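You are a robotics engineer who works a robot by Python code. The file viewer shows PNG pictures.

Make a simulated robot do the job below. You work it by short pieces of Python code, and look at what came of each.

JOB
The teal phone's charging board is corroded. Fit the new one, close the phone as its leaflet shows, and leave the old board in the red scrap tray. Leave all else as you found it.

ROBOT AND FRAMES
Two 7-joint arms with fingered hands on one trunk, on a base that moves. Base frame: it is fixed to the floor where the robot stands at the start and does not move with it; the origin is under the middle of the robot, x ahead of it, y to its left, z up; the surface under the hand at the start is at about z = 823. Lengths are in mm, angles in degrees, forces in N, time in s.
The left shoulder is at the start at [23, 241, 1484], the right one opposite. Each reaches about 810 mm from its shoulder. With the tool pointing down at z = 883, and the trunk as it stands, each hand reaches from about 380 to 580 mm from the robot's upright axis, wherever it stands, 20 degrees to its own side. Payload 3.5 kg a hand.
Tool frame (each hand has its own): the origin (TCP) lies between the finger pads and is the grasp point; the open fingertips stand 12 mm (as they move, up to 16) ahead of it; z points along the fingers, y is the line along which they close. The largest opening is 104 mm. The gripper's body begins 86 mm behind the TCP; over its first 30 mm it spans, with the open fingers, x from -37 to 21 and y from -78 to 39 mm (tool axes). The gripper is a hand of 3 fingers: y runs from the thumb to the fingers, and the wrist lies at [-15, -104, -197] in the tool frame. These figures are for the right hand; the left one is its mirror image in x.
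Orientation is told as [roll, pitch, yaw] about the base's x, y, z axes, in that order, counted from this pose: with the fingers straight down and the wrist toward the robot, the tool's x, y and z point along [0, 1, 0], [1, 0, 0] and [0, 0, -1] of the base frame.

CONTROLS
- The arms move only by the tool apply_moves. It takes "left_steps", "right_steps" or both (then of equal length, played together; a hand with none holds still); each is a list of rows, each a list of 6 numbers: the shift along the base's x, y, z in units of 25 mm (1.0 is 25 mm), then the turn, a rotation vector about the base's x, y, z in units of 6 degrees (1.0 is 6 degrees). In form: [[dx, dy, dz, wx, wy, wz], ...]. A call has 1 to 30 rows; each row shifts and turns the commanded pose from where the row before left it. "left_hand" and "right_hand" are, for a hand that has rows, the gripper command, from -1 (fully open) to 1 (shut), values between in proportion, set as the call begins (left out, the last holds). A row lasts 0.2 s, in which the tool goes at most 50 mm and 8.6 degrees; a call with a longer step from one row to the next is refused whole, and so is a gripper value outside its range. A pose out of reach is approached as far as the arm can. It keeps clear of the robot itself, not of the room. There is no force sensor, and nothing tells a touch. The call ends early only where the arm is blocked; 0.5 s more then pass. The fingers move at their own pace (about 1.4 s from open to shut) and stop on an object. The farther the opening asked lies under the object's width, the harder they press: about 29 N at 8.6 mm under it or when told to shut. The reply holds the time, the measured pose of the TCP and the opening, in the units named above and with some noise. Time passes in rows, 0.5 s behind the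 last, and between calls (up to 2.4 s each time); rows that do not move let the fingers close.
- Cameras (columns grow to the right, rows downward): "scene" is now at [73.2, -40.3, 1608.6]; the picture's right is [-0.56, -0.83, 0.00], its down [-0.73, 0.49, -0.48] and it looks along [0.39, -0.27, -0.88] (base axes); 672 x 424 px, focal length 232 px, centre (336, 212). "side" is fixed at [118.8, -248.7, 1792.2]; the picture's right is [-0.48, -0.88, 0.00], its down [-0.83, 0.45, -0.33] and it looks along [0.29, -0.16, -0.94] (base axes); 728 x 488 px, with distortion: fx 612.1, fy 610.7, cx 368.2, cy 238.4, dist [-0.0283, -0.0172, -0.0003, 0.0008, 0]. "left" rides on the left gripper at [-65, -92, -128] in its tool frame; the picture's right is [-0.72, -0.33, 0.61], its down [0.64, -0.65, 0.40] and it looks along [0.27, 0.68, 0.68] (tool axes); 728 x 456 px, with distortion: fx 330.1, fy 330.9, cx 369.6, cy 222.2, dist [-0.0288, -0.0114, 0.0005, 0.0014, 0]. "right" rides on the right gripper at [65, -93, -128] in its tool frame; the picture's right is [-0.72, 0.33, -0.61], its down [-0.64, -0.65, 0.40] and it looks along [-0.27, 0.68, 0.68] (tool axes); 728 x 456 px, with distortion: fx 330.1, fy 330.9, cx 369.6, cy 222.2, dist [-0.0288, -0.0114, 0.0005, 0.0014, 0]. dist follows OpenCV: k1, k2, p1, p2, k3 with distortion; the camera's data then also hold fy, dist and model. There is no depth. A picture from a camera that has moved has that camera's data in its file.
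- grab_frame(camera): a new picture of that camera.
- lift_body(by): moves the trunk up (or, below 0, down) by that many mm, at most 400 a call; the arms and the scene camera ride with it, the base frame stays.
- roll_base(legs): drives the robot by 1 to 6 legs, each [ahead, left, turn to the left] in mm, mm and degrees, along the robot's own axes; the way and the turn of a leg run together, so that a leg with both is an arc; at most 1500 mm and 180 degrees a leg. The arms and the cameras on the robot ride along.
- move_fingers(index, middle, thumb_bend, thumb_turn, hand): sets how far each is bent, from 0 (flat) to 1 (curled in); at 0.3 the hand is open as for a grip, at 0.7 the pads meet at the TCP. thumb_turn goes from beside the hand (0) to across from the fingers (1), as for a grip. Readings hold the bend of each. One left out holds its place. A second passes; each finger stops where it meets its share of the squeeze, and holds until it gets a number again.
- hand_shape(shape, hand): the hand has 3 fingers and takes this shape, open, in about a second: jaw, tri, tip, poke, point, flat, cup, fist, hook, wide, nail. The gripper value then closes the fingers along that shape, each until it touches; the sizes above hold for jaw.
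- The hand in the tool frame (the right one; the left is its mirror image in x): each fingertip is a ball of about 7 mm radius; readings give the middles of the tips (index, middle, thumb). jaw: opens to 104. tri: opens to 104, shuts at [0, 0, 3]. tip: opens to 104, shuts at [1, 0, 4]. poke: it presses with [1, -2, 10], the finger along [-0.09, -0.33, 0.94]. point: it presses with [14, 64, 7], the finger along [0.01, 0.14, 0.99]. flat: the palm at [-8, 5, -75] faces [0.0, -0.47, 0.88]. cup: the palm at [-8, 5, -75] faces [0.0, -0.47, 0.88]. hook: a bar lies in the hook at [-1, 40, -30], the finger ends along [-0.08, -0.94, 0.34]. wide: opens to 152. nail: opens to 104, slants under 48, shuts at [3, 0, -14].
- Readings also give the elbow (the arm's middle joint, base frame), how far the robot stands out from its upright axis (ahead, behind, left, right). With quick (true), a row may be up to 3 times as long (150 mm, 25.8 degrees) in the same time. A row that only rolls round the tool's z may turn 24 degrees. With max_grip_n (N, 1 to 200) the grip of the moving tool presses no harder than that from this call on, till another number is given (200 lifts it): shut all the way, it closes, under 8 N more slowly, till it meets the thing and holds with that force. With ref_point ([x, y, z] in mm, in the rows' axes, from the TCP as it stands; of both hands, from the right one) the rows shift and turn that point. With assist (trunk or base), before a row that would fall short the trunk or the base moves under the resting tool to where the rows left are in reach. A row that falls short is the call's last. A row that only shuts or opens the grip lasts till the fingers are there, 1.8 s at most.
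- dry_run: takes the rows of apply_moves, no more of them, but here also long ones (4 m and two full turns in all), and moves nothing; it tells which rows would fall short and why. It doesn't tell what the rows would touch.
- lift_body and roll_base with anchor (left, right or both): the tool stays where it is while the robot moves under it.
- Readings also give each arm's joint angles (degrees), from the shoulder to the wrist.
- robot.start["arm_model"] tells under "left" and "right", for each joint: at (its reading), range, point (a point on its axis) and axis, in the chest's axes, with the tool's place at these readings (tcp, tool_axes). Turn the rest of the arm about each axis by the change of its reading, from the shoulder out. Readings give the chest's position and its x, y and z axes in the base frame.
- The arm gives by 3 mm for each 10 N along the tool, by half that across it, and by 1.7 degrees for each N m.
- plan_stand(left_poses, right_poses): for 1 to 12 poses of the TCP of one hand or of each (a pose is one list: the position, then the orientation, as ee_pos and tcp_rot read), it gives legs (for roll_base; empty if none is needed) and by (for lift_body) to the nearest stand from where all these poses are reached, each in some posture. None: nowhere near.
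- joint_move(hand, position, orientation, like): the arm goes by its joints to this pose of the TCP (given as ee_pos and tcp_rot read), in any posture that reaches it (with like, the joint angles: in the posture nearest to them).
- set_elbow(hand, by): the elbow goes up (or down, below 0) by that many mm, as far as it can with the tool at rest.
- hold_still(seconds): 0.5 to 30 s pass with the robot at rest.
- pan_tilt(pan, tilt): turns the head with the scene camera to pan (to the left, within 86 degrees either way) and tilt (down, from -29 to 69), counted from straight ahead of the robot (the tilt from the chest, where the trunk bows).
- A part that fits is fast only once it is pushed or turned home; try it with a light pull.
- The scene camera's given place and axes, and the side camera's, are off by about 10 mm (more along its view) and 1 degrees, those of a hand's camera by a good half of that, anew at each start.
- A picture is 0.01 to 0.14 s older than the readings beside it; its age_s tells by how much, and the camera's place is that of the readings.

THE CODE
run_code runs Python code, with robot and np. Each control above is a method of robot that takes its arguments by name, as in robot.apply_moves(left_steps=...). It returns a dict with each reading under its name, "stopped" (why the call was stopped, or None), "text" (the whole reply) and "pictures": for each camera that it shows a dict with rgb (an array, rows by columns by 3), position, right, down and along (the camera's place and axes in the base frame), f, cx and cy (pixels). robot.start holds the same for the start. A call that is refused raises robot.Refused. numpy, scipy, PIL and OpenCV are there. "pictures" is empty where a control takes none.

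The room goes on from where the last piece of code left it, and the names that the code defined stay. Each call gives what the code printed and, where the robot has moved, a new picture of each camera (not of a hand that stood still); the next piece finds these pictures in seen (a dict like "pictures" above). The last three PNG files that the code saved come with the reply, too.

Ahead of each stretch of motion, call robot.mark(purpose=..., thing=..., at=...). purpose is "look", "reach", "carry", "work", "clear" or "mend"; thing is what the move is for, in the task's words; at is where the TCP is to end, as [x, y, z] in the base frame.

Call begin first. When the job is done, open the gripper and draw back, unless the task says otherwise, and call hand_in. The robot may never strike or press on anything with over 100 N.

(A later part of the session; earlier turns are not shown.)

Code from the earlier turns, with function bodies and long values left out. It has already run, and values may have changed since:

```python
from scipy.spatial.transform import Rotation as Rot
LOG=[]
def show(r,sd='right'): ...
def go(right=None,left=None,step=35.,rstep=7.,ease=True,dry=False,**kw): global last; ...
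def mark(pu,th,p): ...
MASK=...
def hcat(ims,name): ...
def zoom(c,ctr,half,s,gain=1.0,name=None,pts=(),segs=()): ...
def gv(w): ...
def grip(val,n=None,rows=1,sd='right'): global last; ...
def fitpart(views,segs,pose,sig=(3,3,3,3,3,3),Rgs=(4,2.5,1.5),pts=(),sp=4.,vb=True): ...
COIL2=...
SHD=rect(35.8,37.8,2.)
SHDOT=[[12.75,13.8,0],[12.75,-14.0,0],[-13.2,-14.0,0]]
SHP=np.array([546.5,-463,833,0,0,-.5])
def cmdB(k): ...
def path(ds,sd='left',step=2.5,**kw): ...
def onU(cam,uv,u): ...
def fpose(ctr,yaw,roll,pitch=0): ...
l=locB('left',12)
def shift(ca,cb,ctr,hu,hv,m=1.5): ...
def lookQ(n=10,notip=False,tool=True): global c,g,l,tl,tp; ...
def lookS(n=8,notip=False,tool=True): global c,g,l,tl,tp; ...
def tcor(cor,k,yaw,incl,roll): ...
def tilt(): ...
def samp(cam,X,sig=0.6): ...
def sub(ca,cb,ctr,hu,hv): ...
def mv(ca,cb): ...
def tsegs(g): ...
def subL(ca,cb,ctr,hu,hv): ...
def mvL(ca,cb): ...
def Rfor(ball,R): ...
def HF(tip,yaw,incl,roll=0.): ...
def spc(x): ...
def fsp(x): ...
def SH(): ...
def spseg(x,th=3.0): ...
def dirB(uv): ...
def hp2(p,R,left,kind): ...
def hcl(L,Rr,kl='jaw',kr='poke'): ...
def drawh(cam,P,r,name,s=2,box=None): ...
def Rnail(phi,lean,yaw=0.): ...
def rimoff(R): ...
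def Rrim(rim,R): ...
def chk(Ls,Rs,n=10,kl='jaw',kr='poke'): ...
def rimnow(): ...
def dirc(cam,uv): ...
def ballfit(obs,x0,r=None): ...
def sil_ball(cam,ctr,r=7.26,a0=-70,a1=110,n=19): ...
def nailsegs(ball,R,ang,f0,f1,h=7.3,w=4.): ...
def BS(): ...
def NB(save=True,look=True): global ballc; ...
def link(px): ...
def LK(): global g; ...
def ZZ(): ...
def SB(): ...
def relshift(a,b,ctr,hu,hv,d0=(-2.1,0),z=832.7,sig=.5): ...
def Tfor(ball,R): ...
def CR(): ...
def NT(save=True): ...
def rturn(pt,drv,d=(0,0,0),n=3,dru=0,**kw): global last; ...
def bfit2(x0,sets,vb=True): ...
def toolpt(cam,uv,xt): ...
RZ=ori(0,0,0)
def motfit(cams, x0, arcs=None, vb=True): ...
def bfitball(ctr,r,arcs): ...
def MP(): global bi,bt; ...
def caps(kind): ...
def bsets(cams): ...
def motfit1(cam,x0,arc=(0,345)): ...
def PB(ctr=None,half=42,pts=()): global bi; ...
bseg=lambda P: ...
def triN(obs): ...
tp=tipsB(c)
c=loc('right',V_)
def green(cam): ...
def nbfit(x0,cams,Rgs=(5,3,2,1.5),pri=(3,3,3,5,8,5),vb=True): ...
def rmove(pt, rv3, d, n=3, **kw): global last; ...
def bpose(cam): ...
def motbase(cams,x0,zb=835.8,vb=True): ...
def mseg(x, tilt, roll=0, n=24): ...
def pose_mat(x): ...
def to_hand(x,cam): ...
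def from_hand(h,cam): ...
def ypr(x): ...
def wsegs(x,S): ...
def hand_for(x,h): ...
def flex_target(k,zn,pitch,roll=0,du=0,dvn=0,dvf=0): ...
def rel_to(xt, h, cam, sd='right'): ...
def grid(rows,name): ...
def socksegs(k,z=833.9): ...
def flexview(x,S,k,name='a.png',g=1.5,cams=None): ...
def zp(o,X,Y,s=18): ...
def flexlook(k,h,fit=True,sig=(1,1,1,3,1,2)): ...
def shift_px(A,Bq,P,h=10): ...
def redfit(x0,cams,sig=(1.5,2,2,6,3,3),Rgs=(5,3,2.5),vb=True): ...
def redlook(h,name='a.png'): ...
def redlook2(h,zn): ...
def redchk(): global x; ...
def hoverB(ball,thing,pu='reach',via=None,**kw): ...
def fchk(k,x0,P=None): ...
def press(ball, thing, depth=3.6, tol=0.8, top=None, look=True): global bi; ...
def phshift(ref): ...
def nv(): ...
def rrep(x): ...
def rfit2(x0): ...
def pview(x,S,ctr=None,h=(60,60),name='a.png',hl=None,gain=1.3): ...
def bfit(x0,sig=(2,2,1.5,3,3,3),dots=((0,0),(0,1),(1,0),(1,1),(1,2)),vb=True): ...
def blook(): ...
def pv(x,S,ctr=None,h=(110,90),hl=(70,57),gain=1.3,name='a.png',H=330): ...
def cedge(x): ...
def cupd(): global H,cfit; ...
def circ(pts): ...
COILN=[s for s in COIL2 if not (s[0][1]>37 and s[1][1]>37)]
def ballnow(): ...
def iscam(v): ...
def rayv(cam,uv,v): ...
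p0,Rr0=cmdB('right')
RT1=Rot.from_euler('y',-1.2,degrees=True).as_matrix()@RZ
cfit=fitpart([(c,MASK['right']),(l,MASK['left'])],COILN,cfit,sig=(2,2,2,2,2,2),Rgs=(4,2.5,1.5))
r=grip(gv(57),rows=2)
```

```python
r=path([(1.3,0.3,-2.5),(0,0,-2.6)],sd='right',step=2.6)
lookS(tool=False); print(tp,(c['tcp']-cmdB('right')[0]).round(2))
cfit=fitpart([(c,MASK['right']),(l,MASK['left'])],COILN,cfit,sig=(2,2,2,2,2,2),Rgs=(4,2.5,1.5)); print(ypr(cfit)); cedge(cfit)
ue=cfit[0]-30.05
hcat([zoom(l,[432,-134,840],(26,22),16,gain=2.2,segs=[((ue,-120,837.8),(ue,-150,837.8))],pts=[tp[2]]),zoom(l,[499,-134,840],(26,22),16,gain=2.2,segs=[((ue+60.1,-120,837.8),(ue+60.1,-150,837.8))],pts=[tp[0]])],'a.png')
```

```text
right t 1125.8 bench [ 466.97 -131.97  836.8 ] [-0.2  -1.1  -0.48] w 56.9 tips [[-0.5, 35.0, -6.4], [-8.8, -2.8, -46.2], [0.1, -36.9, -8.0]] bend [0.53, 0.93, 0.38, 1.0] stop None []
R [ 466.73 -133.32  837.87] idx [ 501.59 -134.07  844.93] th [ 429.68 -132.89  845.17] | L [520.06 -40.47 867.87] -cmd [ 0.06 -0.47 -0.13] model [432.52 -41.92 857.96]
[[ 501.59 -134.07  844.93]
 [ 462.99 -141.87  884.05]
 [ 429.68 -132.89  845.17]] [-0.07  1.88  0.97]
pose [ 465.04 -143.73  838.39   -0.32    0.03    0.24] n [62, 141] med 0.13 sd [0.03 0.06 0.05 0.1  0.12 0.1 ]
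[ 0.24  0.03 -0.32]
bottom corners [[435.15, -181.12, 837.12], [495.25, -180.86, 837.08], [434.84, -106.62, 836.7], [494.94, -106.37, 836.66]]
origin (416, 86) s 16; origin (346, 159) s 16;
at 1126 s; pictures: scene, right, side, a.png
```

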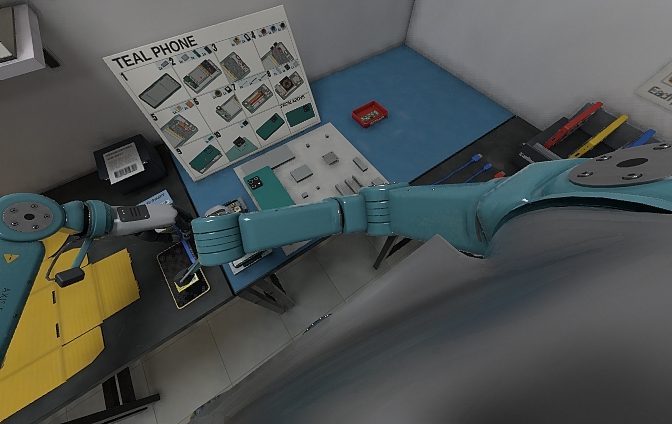

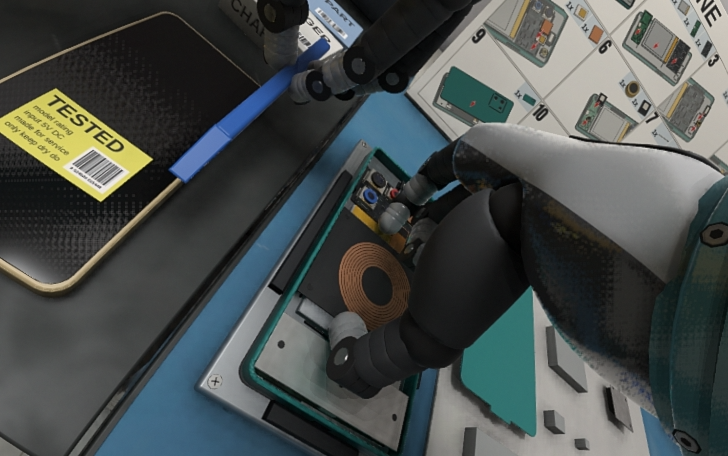

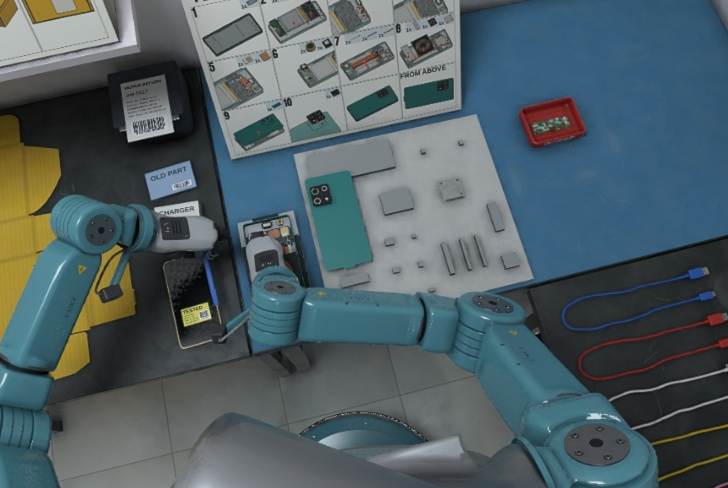

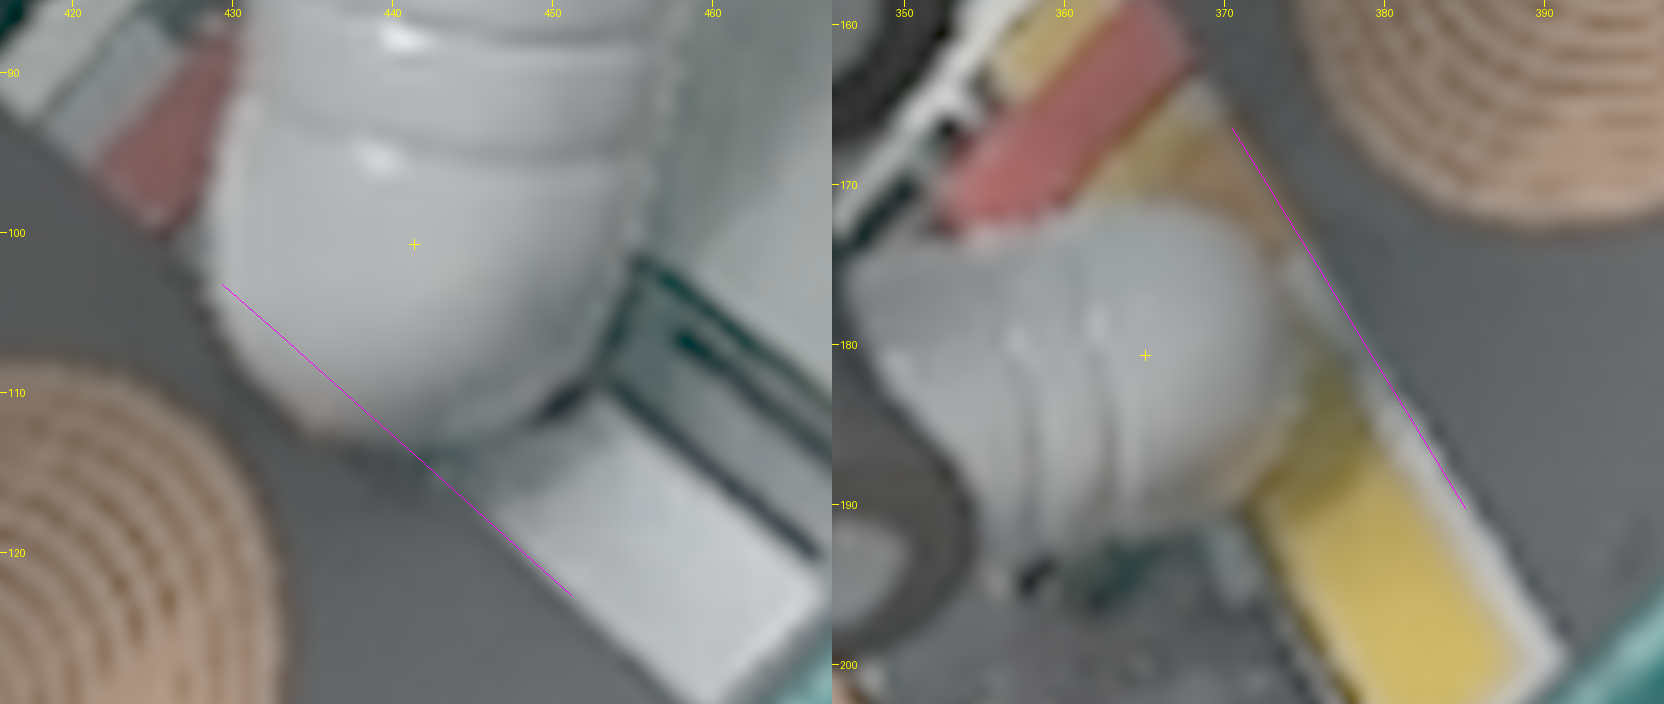

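```python
r=path([(0.8,0,-0.6),(2.0,0,0)],sd='right',step=1.0)
def cchk():
    global cfit
    lookS(tool=False); print(tp[[0,2]],(c['tcp']-cmdB('right')[0]).round(2))
    cfit=fitpart([(c,MASK['right']),(l,MASK['left'])],COILN,fpose([466.5,-143.5,838.4],0,0,0),sig=(2,2,2,2,2,2),Rgs=(5,4,2.5,1.5)); print(ypr(cfit)); cedge(cfit)
    pv(cfit,COIL2,gain=1.7,hl=(90,74),h=(100,90),H=380,name='b.png')
cchk()
```

```text
right t 1126.9 bench [ 468.78 -130.98  836.2 ] [-0.1  -1.   -0.38] w 57.3 tips [[-0.5, 35.0, -6.4], [-8.8, -2.8, -46.2], [-0.3, -35.7, -8.3]] bend [0.53, 0.93, 0.38, 1.0] stop None []
R [ 469.52 -133.31  838.03] idx [ 504.39 -134.05  845.05] th [ 433.67 -133.3   845.69] | L [520.04 -40.51 867.87] -cmd [ 0.04 -0.51 -0.13] model [432.51 -41.96 857.96]
[[ 504.39 -134.05  845.05]
 [ 433.67 -133.3   845.69]] [-0.08  1.89  1.73]
pose [ 465.43 -143.83  838.34   -0.32   -0.01    0.15] n [62, 140] med 0.16 sd [0.03 0.06 0.06 0.11 0.11 0.1 ]
[ 0.15 -0.01 -0.32]
bottom corners [[435.47, -181.16, 837.04], [495.57, -181.01, 837.05], [435.28, -106.66, 836.63], [495.38, -106.51, 836.64]]
origin (311, 66) s 5.135135135135135; origin (276, 199) s 4.222222222222222;
at 1127 s; pictures: scene, side, b.png
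```

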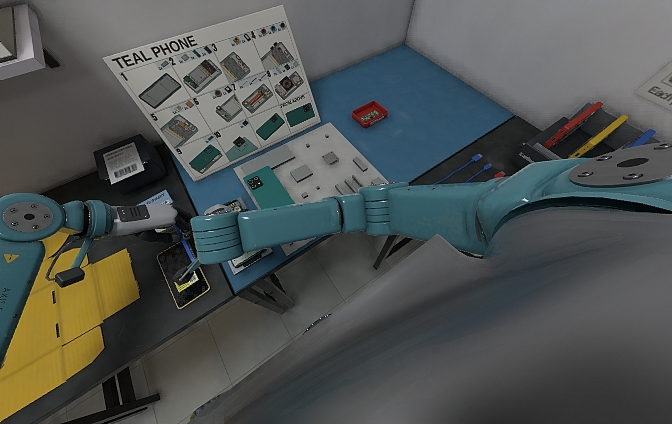

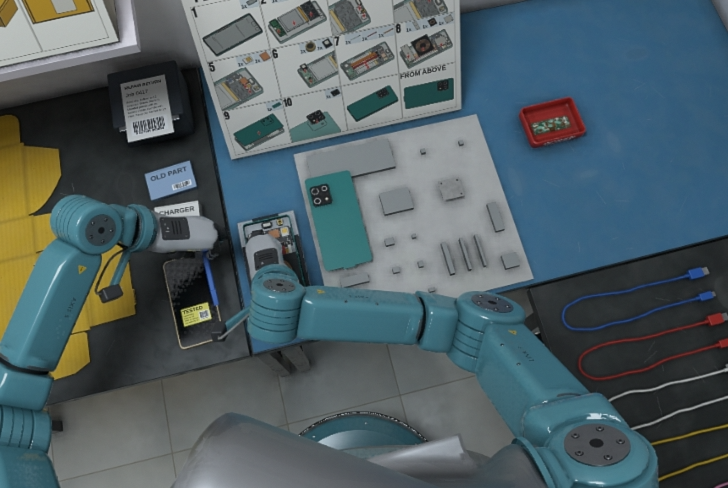

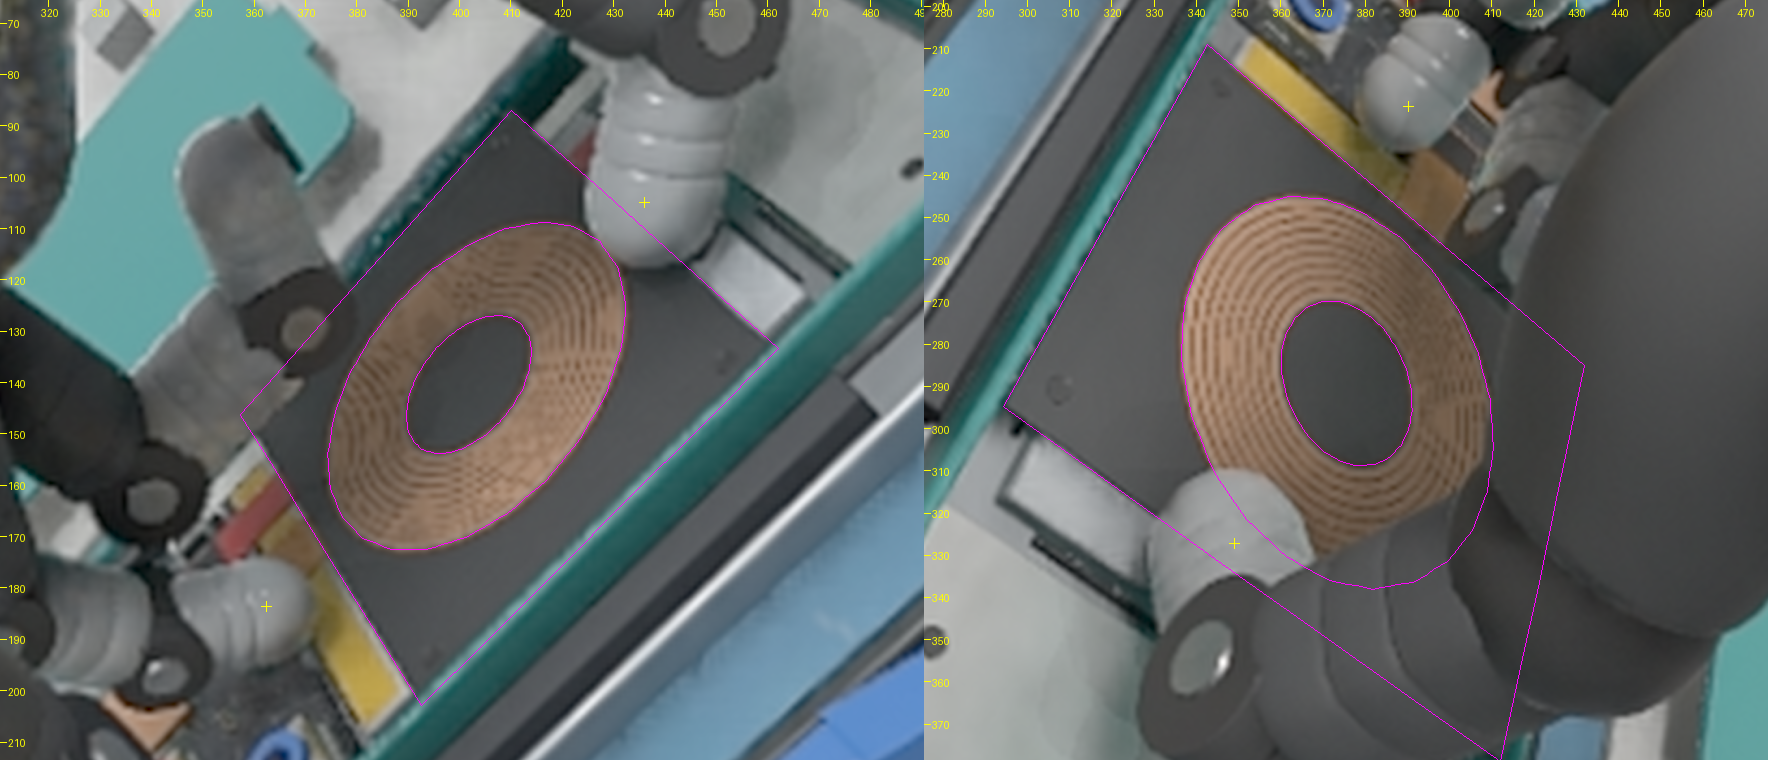

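```python
r=path([(2.0,0,-0.2)],sd='right',step=1.0)
cchk()
```

```text
right t 1127.7 bench [ 471.71 -132.69  837.4 ] [ 0.   -1.   -0.38] w 57.0 tips [[-0.5, 35.0, -6.4], [-8.8, -2.8, -46.2], [0.0, -37.1, -7.5]] bend [0.53, 0.93, 0.38, 1.0] stop None []
R [ 470.71 -132.7   838.19] idx [ 505.59 -133.41  845.22] th [ 433.48 -132.43  845.03] | L [519.87 -40.62 867.9 ] -cmd [-0.13 -0.62 -0.1 ] model [432.34 -42.07 857.96]
[[ 505.59 -133.41  845.22]
 [ 433.48 -132.43  845.03]] [-0.89  2.5   2.09]
pose [ 465.89 -143.51  838.59   -0.3    -0.42   -0.22] n [61, 139] med 0.16 sd [0.03 0.06 0.06 0.11 0.12 0.11]
[-0.22 -0.42 -0.29]
bottom corners [[435.71, -180.65, 837.07], [495.81, -180.88, 837.5], [436.0, -106.16, 836.68], [496.09, -106.38, 837.12]]
origin (311, 67) s 5.135135135135135; origin (276, 200) s 4.222222222222222;
at 1128 s; pictures: scene, side, b.png
```

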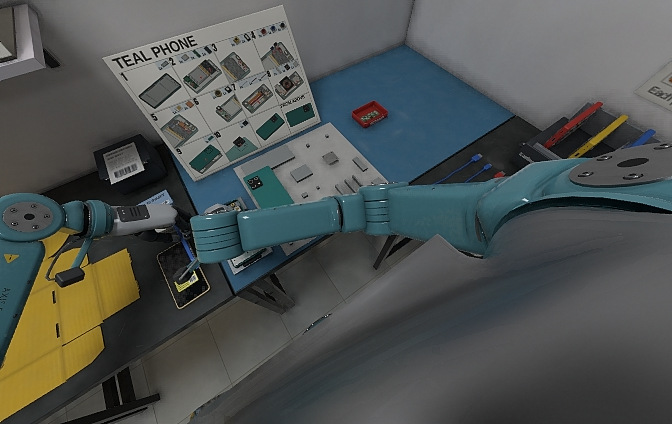

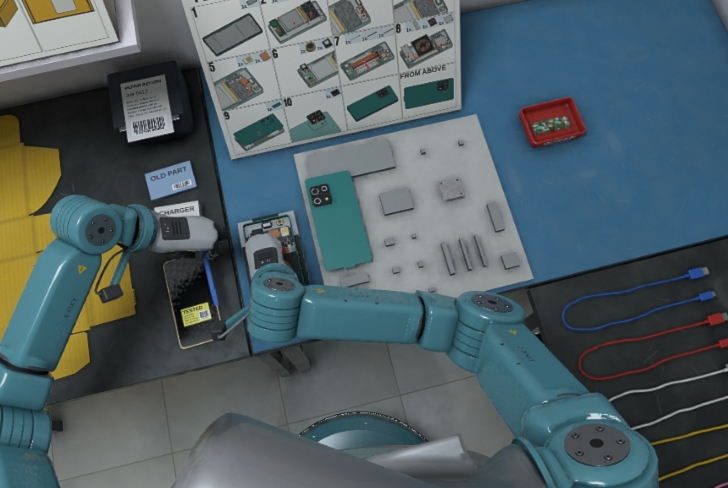

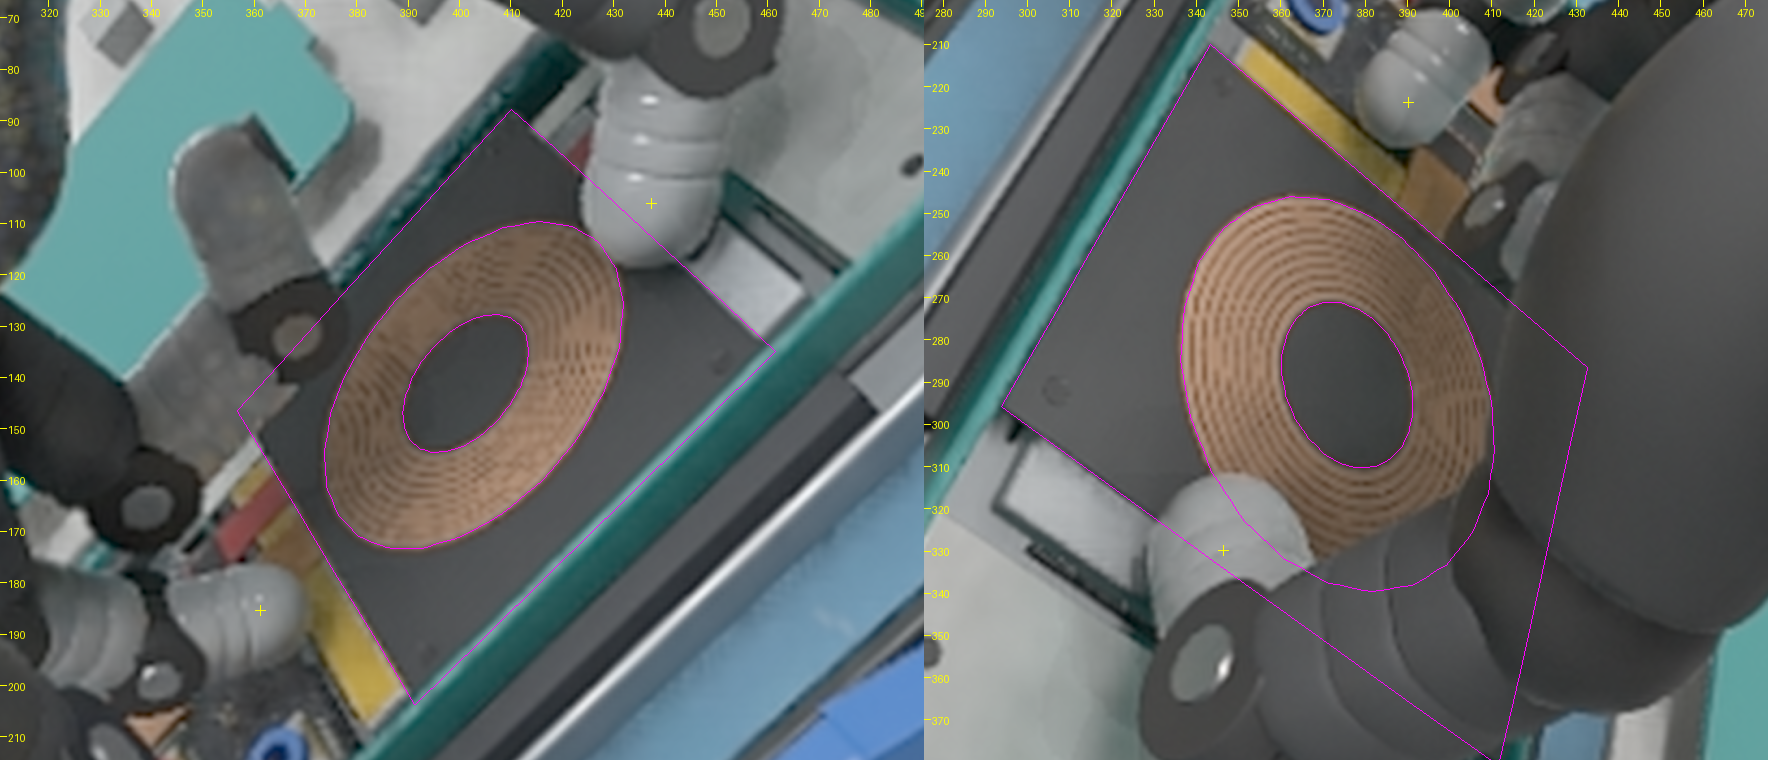

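```python
r=path([(0,0,1.6)],sd='right',step=0.55)
cchk()
```

```text
right t 1128.6 bench [ 470.57 -132.68  837.7 ] [-0.1  -1.   -0.38] w 57.1 tips [[-0.5, 35.0, -6.4], [-8.8, -2.8, -46.2], [0.0, -36.6, -8.1]] bend [0.53, 0.93, 0.38, 1.0] stop None []
R [ 470.99 -132.86  838.83] idx [ 505.86 -133.59  845.86] th [ 434.25 -132.55  846.26] | L [520.09 -40.5  867.86] -cmd [ 0.09 -0.5  -0.14] model [432.55 -41.95 857.95]
[[ 505.86 -133.59  845.86]
 [ 434.25 -132.55  846.26]] [-0.61  2.34  1.13]
pose [ 466.93 -143.29  838.45   -0.41    0.04   -0.72] n [63, 138] med 0.15 sd [0.03 0.06 0.06 0.1  0.12 0.11]
[-0.72  0.03 -0.41]
bottom corners [[436.42, -180.17, 837.24], [496.51, -180.92, 837.2], [437.35, -105.68, 836.71], [497.44, -106.43, 836.67]]
origin (310, 68) s 5.135135135135135; origin (275, 199) s 4.222222222222222;
at 1129 s; pictures: scene, side, b.png
```

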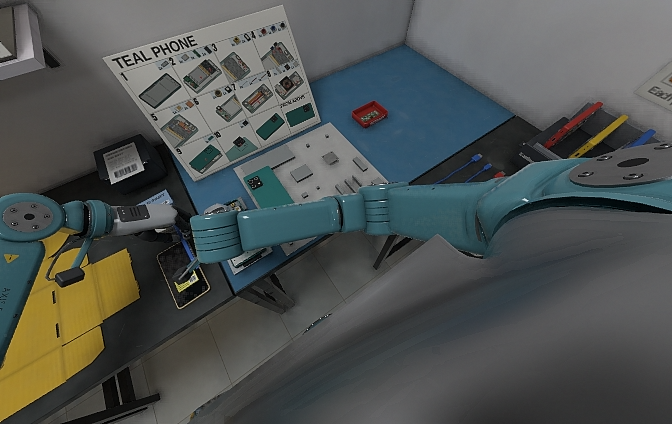

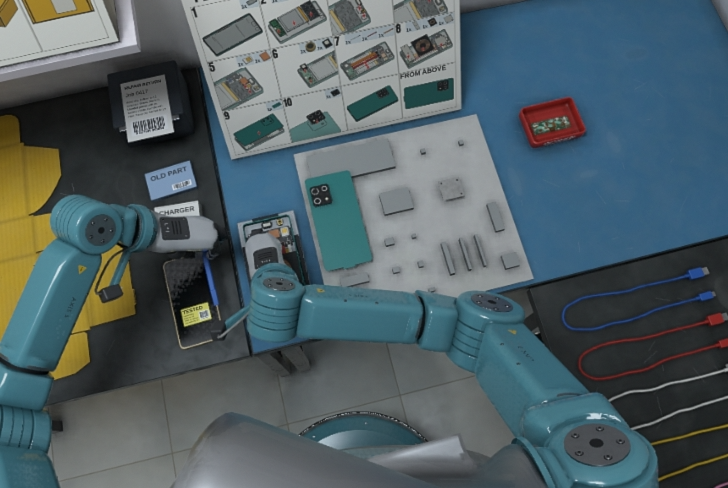

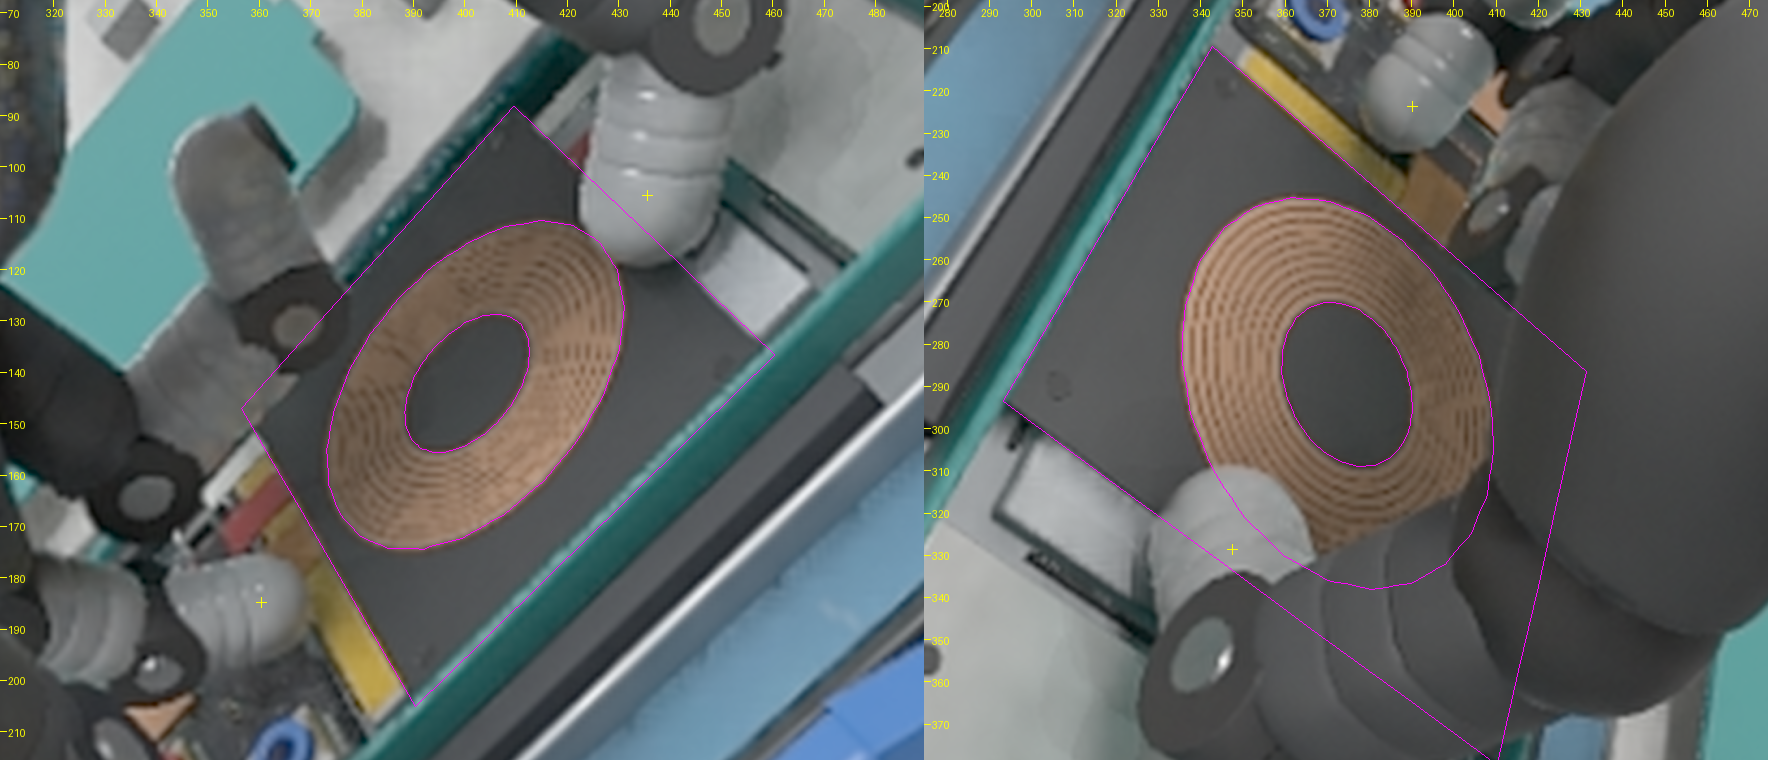

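```python
mark('work','coil',[467.3,-145.5,832])
p0,Rr0=cmdB('right')
r=path([(-1.2,0,1.0),(0,0,5)],sd='right',step=3)
RT3=Rot.from_euler('y',3,degrees=True).as_matrix()@RZ
r=go(right=[(np.array([469,-142,847.]),RZ),(np.array([467.8,-147.5,845.]),RT3),(np.array([467.5,-147.5,837.5]),RT3)],step=3,ease=False,right_hand=gv(9),max_grip_n=200)
cchk()
```

```text
right t 1129.7 bench [ 471.28 -132.59  844.6 ] [-0.1  -1.1  -0.38] w 57.1 tips [[-0.5, 35.0, -6.4], [-8.8, -2.8, -46.2], [0.0, -36.6, -8.1]] bend [0.53, 0.93, 0.38, 1.0] stop None []
right t 1131.8 bench [ 467.15 -142.79  837.  ] [-0.    3.   -0.38] w 8.5 tips [[3.5, 10.7, -13.9], [-8.5, -3.6, -47.2], [2.7, -12.0, -14.9]] bend [0.74, 0.93, 0.5, 1.0] stop None []
R [ 468.16 -144.91  837.86] idx [ 479.59 -141.49  851.18] th [ 456.97 -142.15  853.36] | L [520.15 -40.27 868.17] -cmd [ 0.15 -0.27  0.17] model [432.61 -41.71 858.24]
[[ 479.59 -141.49  851.18]
 [ 456.97 -142.15  853.36]] [0.66 2.59 0.36]
pose [ 467.22 -143.4   838.36   -0.52   -0.52   -0.52] n [84, 127] med 0.21 sd [0.03 0.05 0.06 0.12 0.12 0.11]
[-0.52 -0.52 -0.51]
bottom corners [[436.85, -180.38, 836.92], [496.94, -180.93, 837.47], [437.53, -105.89, 836.25], [497.62, -106.43, 836.8]]
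origin (310, 68) s 5.135135135135135; origin (261, 181) s 4.222222222222222;
at 1132 s; pictures: scene, right, side, b.png
```

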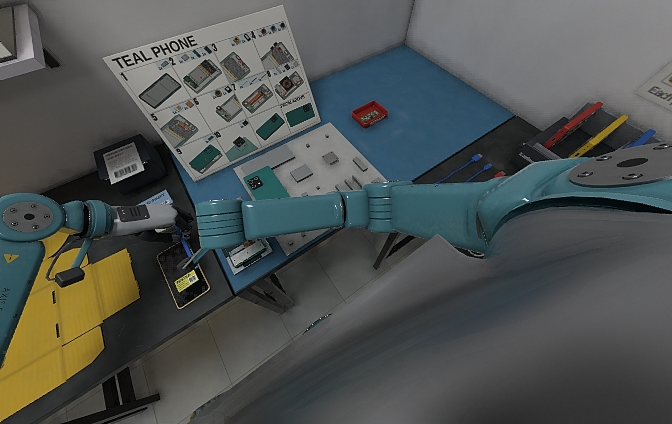

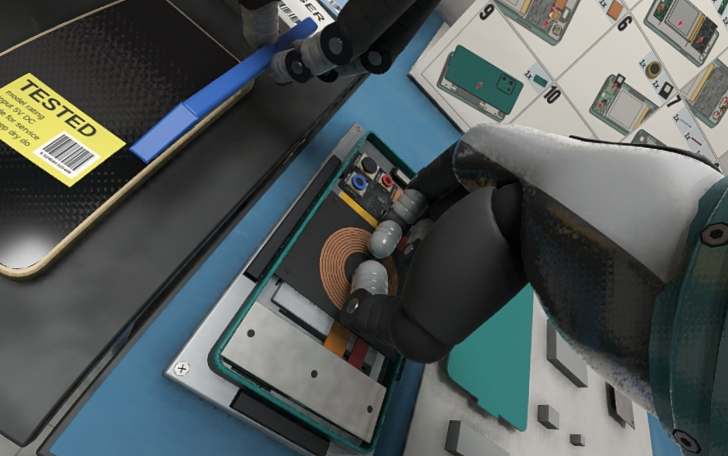

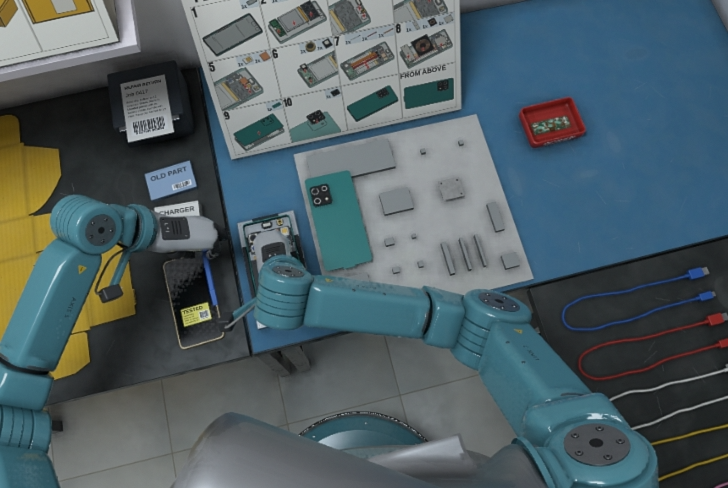

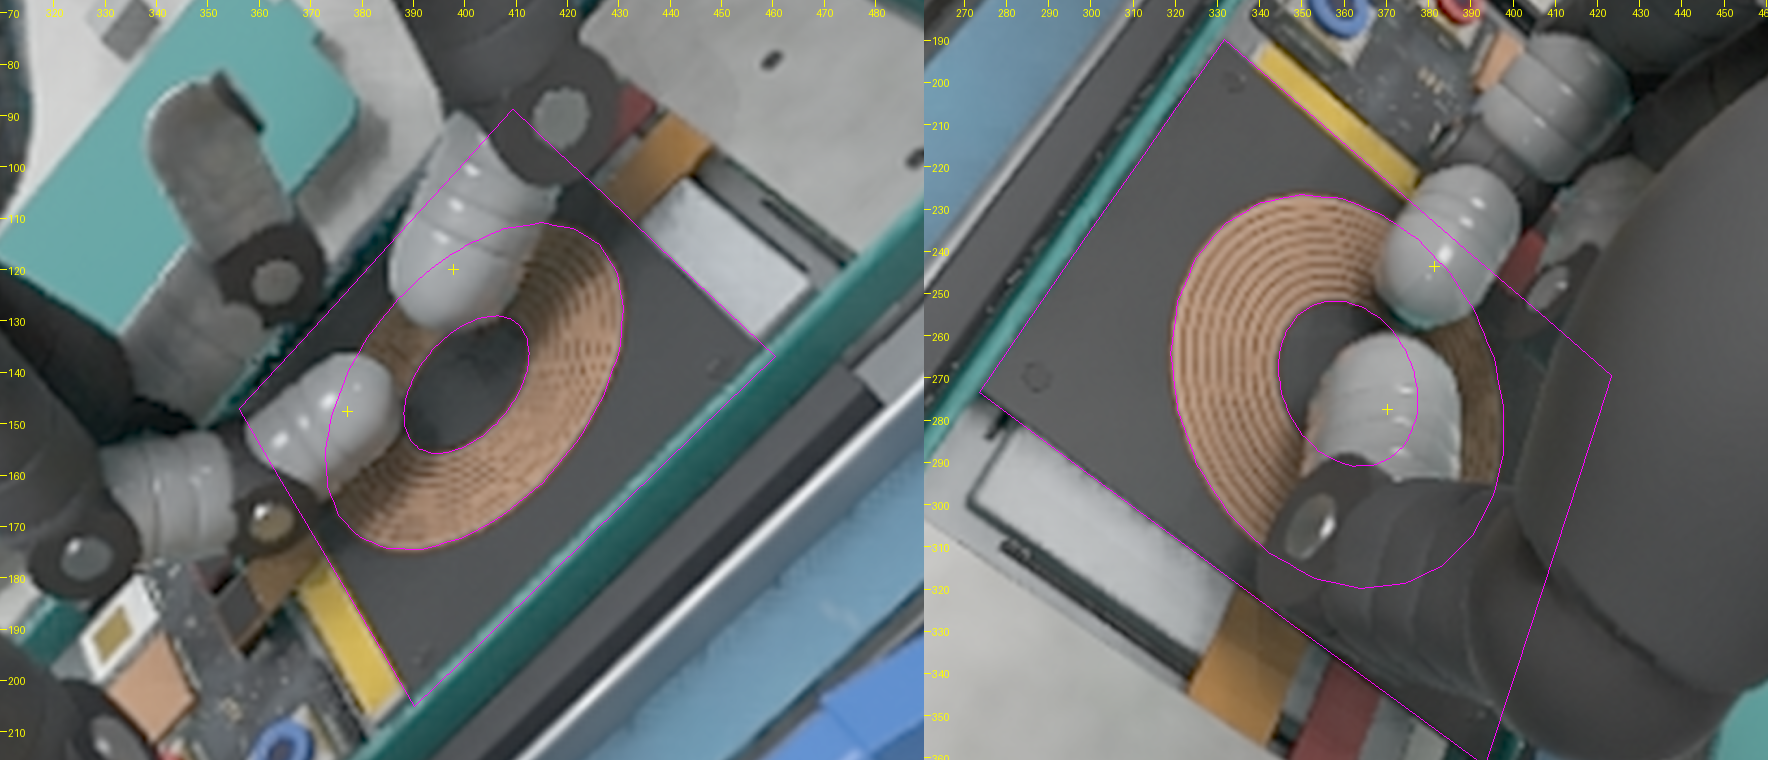

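```python
r=path([(-0.5,-0.8,-4.5),(0,0,-6.7),(0,0,.01)],sd='right',step=2.3)
cchk()
```

```text
right t 1133.3 bench [ 467.65 -146.28  830.8 ] [ 0.3   2.5  -0.28] w 9.9 tips [[3.2, 10.5, -14.7], [-8.5, -3.6, -47.2], [2.7, -13.1, -15.0]] bend [0.75, 0.93, 0.5, 1.0] stop None []
R [ 467.98 -145.62  831.15] idx [ 479.16 -142.55  845.37] th [ 455.59 -142.91  846.74] | L [519.89 -40.24 868.21] -cmd [-0.11 -0.24  0.21] model [432.36 -41.68 858.27]
[[ 479.16 -142.55  845.37]
 [ 455.59 -142.91  846.74]] [0.98 2.68 4.84]
pose [ 466.61 -143.18  838.42   -0.45   -0.19   -0.99] n [77, 124] med 0.21 sd [0.04 0.05 0.06 0.12 0.12 0.12]
[-0.99 -0.19 -0.45]
bottom corners [[435.93, -179.92, 837.12], [496.02, -180.95, 837.32], [437.21, -105.43, 836.53], [497.3, -106.47, 836.73]]
origin (310, 68) s 5.135135135135135; origin (268, 177) s 4.222222222222222;
at 1133 s; pictures: scene, right, side, b.png
```

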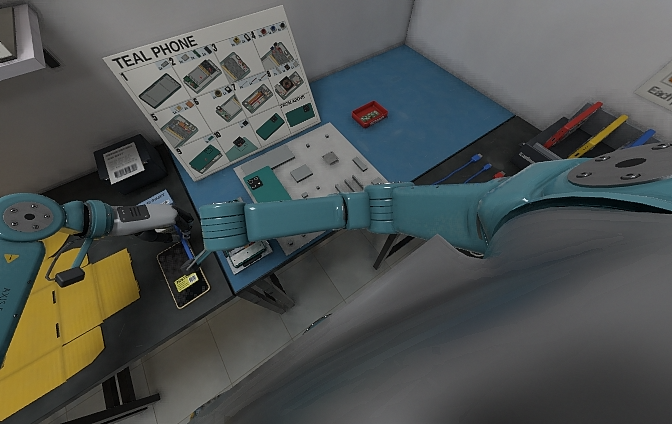

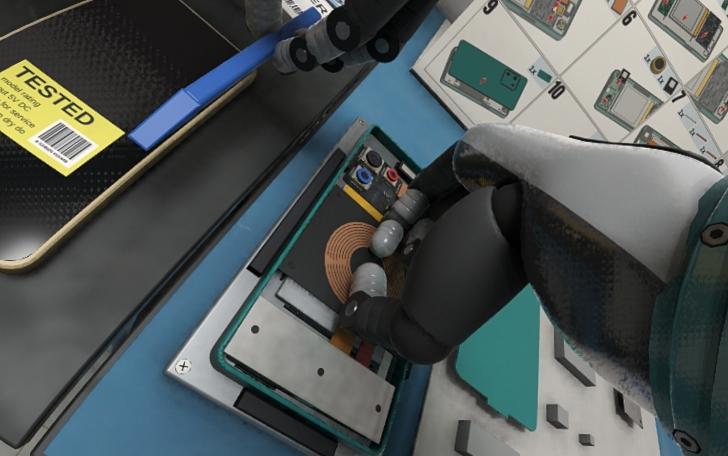

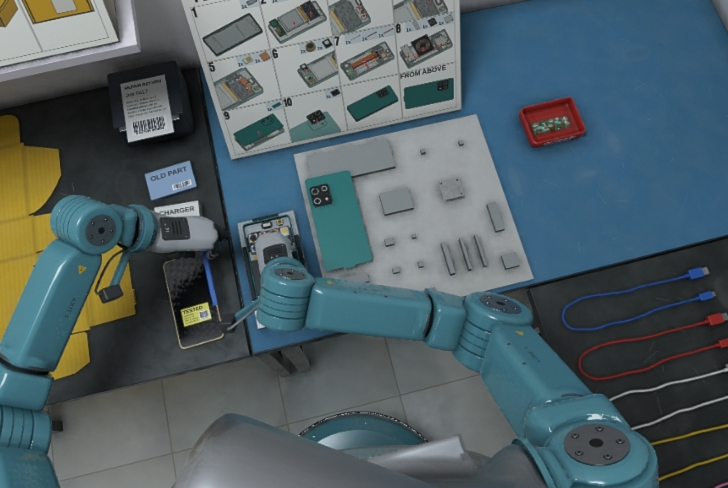

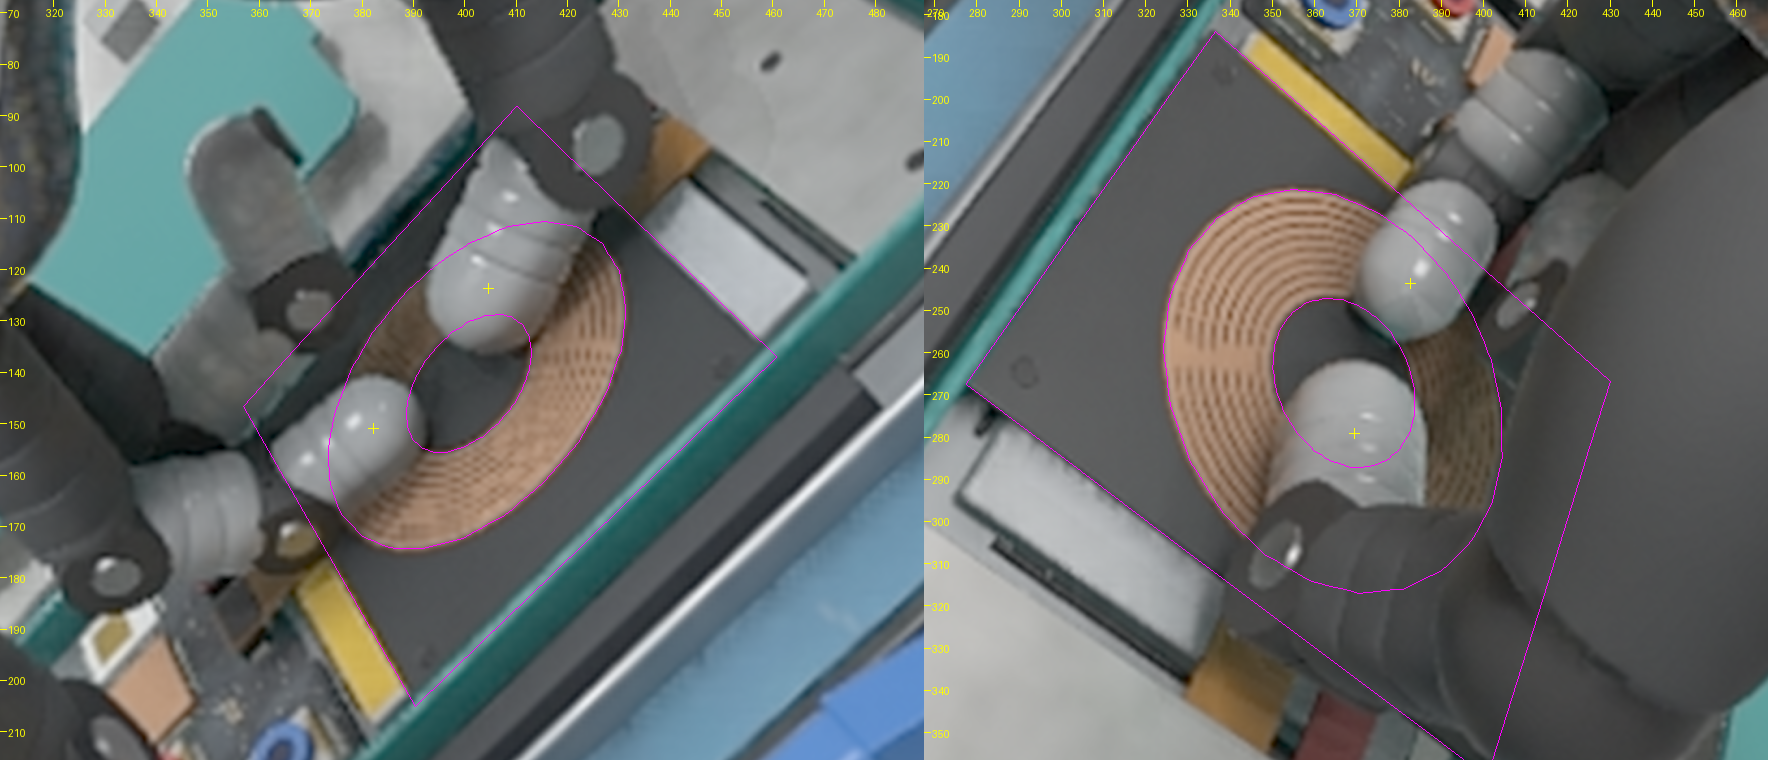

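```python
print(SHP,SHD,SHDOT)
mark('reach','shield',[548,-465.5,825])
p0,Rr0=cmdB('right')
r=path([(0,0,7),(1,-3,9)],sd='right',step=6)
RS=Rot.from_euler('y',1,degrees=True).as_matrix()@RZ
r=go(right=[(np.array([485,-200,852.]),RZ),(np.array([540,-440,848.]),RS),(np.array([548,-466.5,840.]),RS),(np.array([548,-467,833.]),RS)],step=30,right_hand=gv(43),max_grip_n=200)
lookS(tool=False)
sfit=fitpart([(c,MASK['right']),(l,MASK['left'])],SHD,SHP,sig=(2,2,.5,1,1,3),Rgs=(5,4,2.5,1.5)); print(ypr(sfit))
pv(sfit,SHD,gain=1.3,hl=(50,40),h=(80,70),H=380)
```

```text
[ 546.5 -463.   833.     0.     0.    -0.5] [((-17.9, -16.9, 0.0), (-17.9, 16.9, 0.0)), ((17.9, -16.9, 0.0), (17.9, 16.9, 0.0)), ((-15.899999999999999, -18.9, 0.0), (15.899999999999999, -18.9, 0.0)), ((-15.899999999999999, 18.9, 0.0), (15.899999999999999, 18.9, 0.0))] [[12.75, 13.8, 0], [12.75, -14.0, 0], [-13.2, -14.0, 0]]
right t 1134.5 bench [ 466.29 -149.74  843.1 ] [ 0.1   2.9  -0.38] w 10.5 tips [[3.0, 12.8, -12.7], [-8.5, -3.6, -47.2], [2.7, -13.1, -15.0]] bend [0.73, 0.93, 0.5, 1.0] stop None []
right t 1137.5 bench [ 547.49 -462.58  831.8 ] [ 0.2   0.9  -0.18] w 42.1 tips [[1.4, 28.8, -14.2], [-8.5, -3.6, -47.2], [1.9, -29.2, -14.2]] bend [0.62, 0.93, 0.42, 1.0] stop None []
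R [ 546.9  -463.19  833.94] idx [ 575.92 -461.95  847.69] th [ 517.93 -461.21  848.61] | L [520.13 -40.26 867.95] -cmd [ 0.13 -0.26 -0.05] model [432.59 -41.73 858.06]
pose [ 543.55 -461.97  832.98   -1.18    0.58    0.88] n [15, 31] med 0.21 sd [0.18 0.11 0.14 0.37 0.5  0.37]
[ 0.87  0.59 -1.17]
origin (230, 37) s 9.5; origin (279, 206) s 5.428571428571429;
at 1138 s; pictures: scene, right, side, a.png
```

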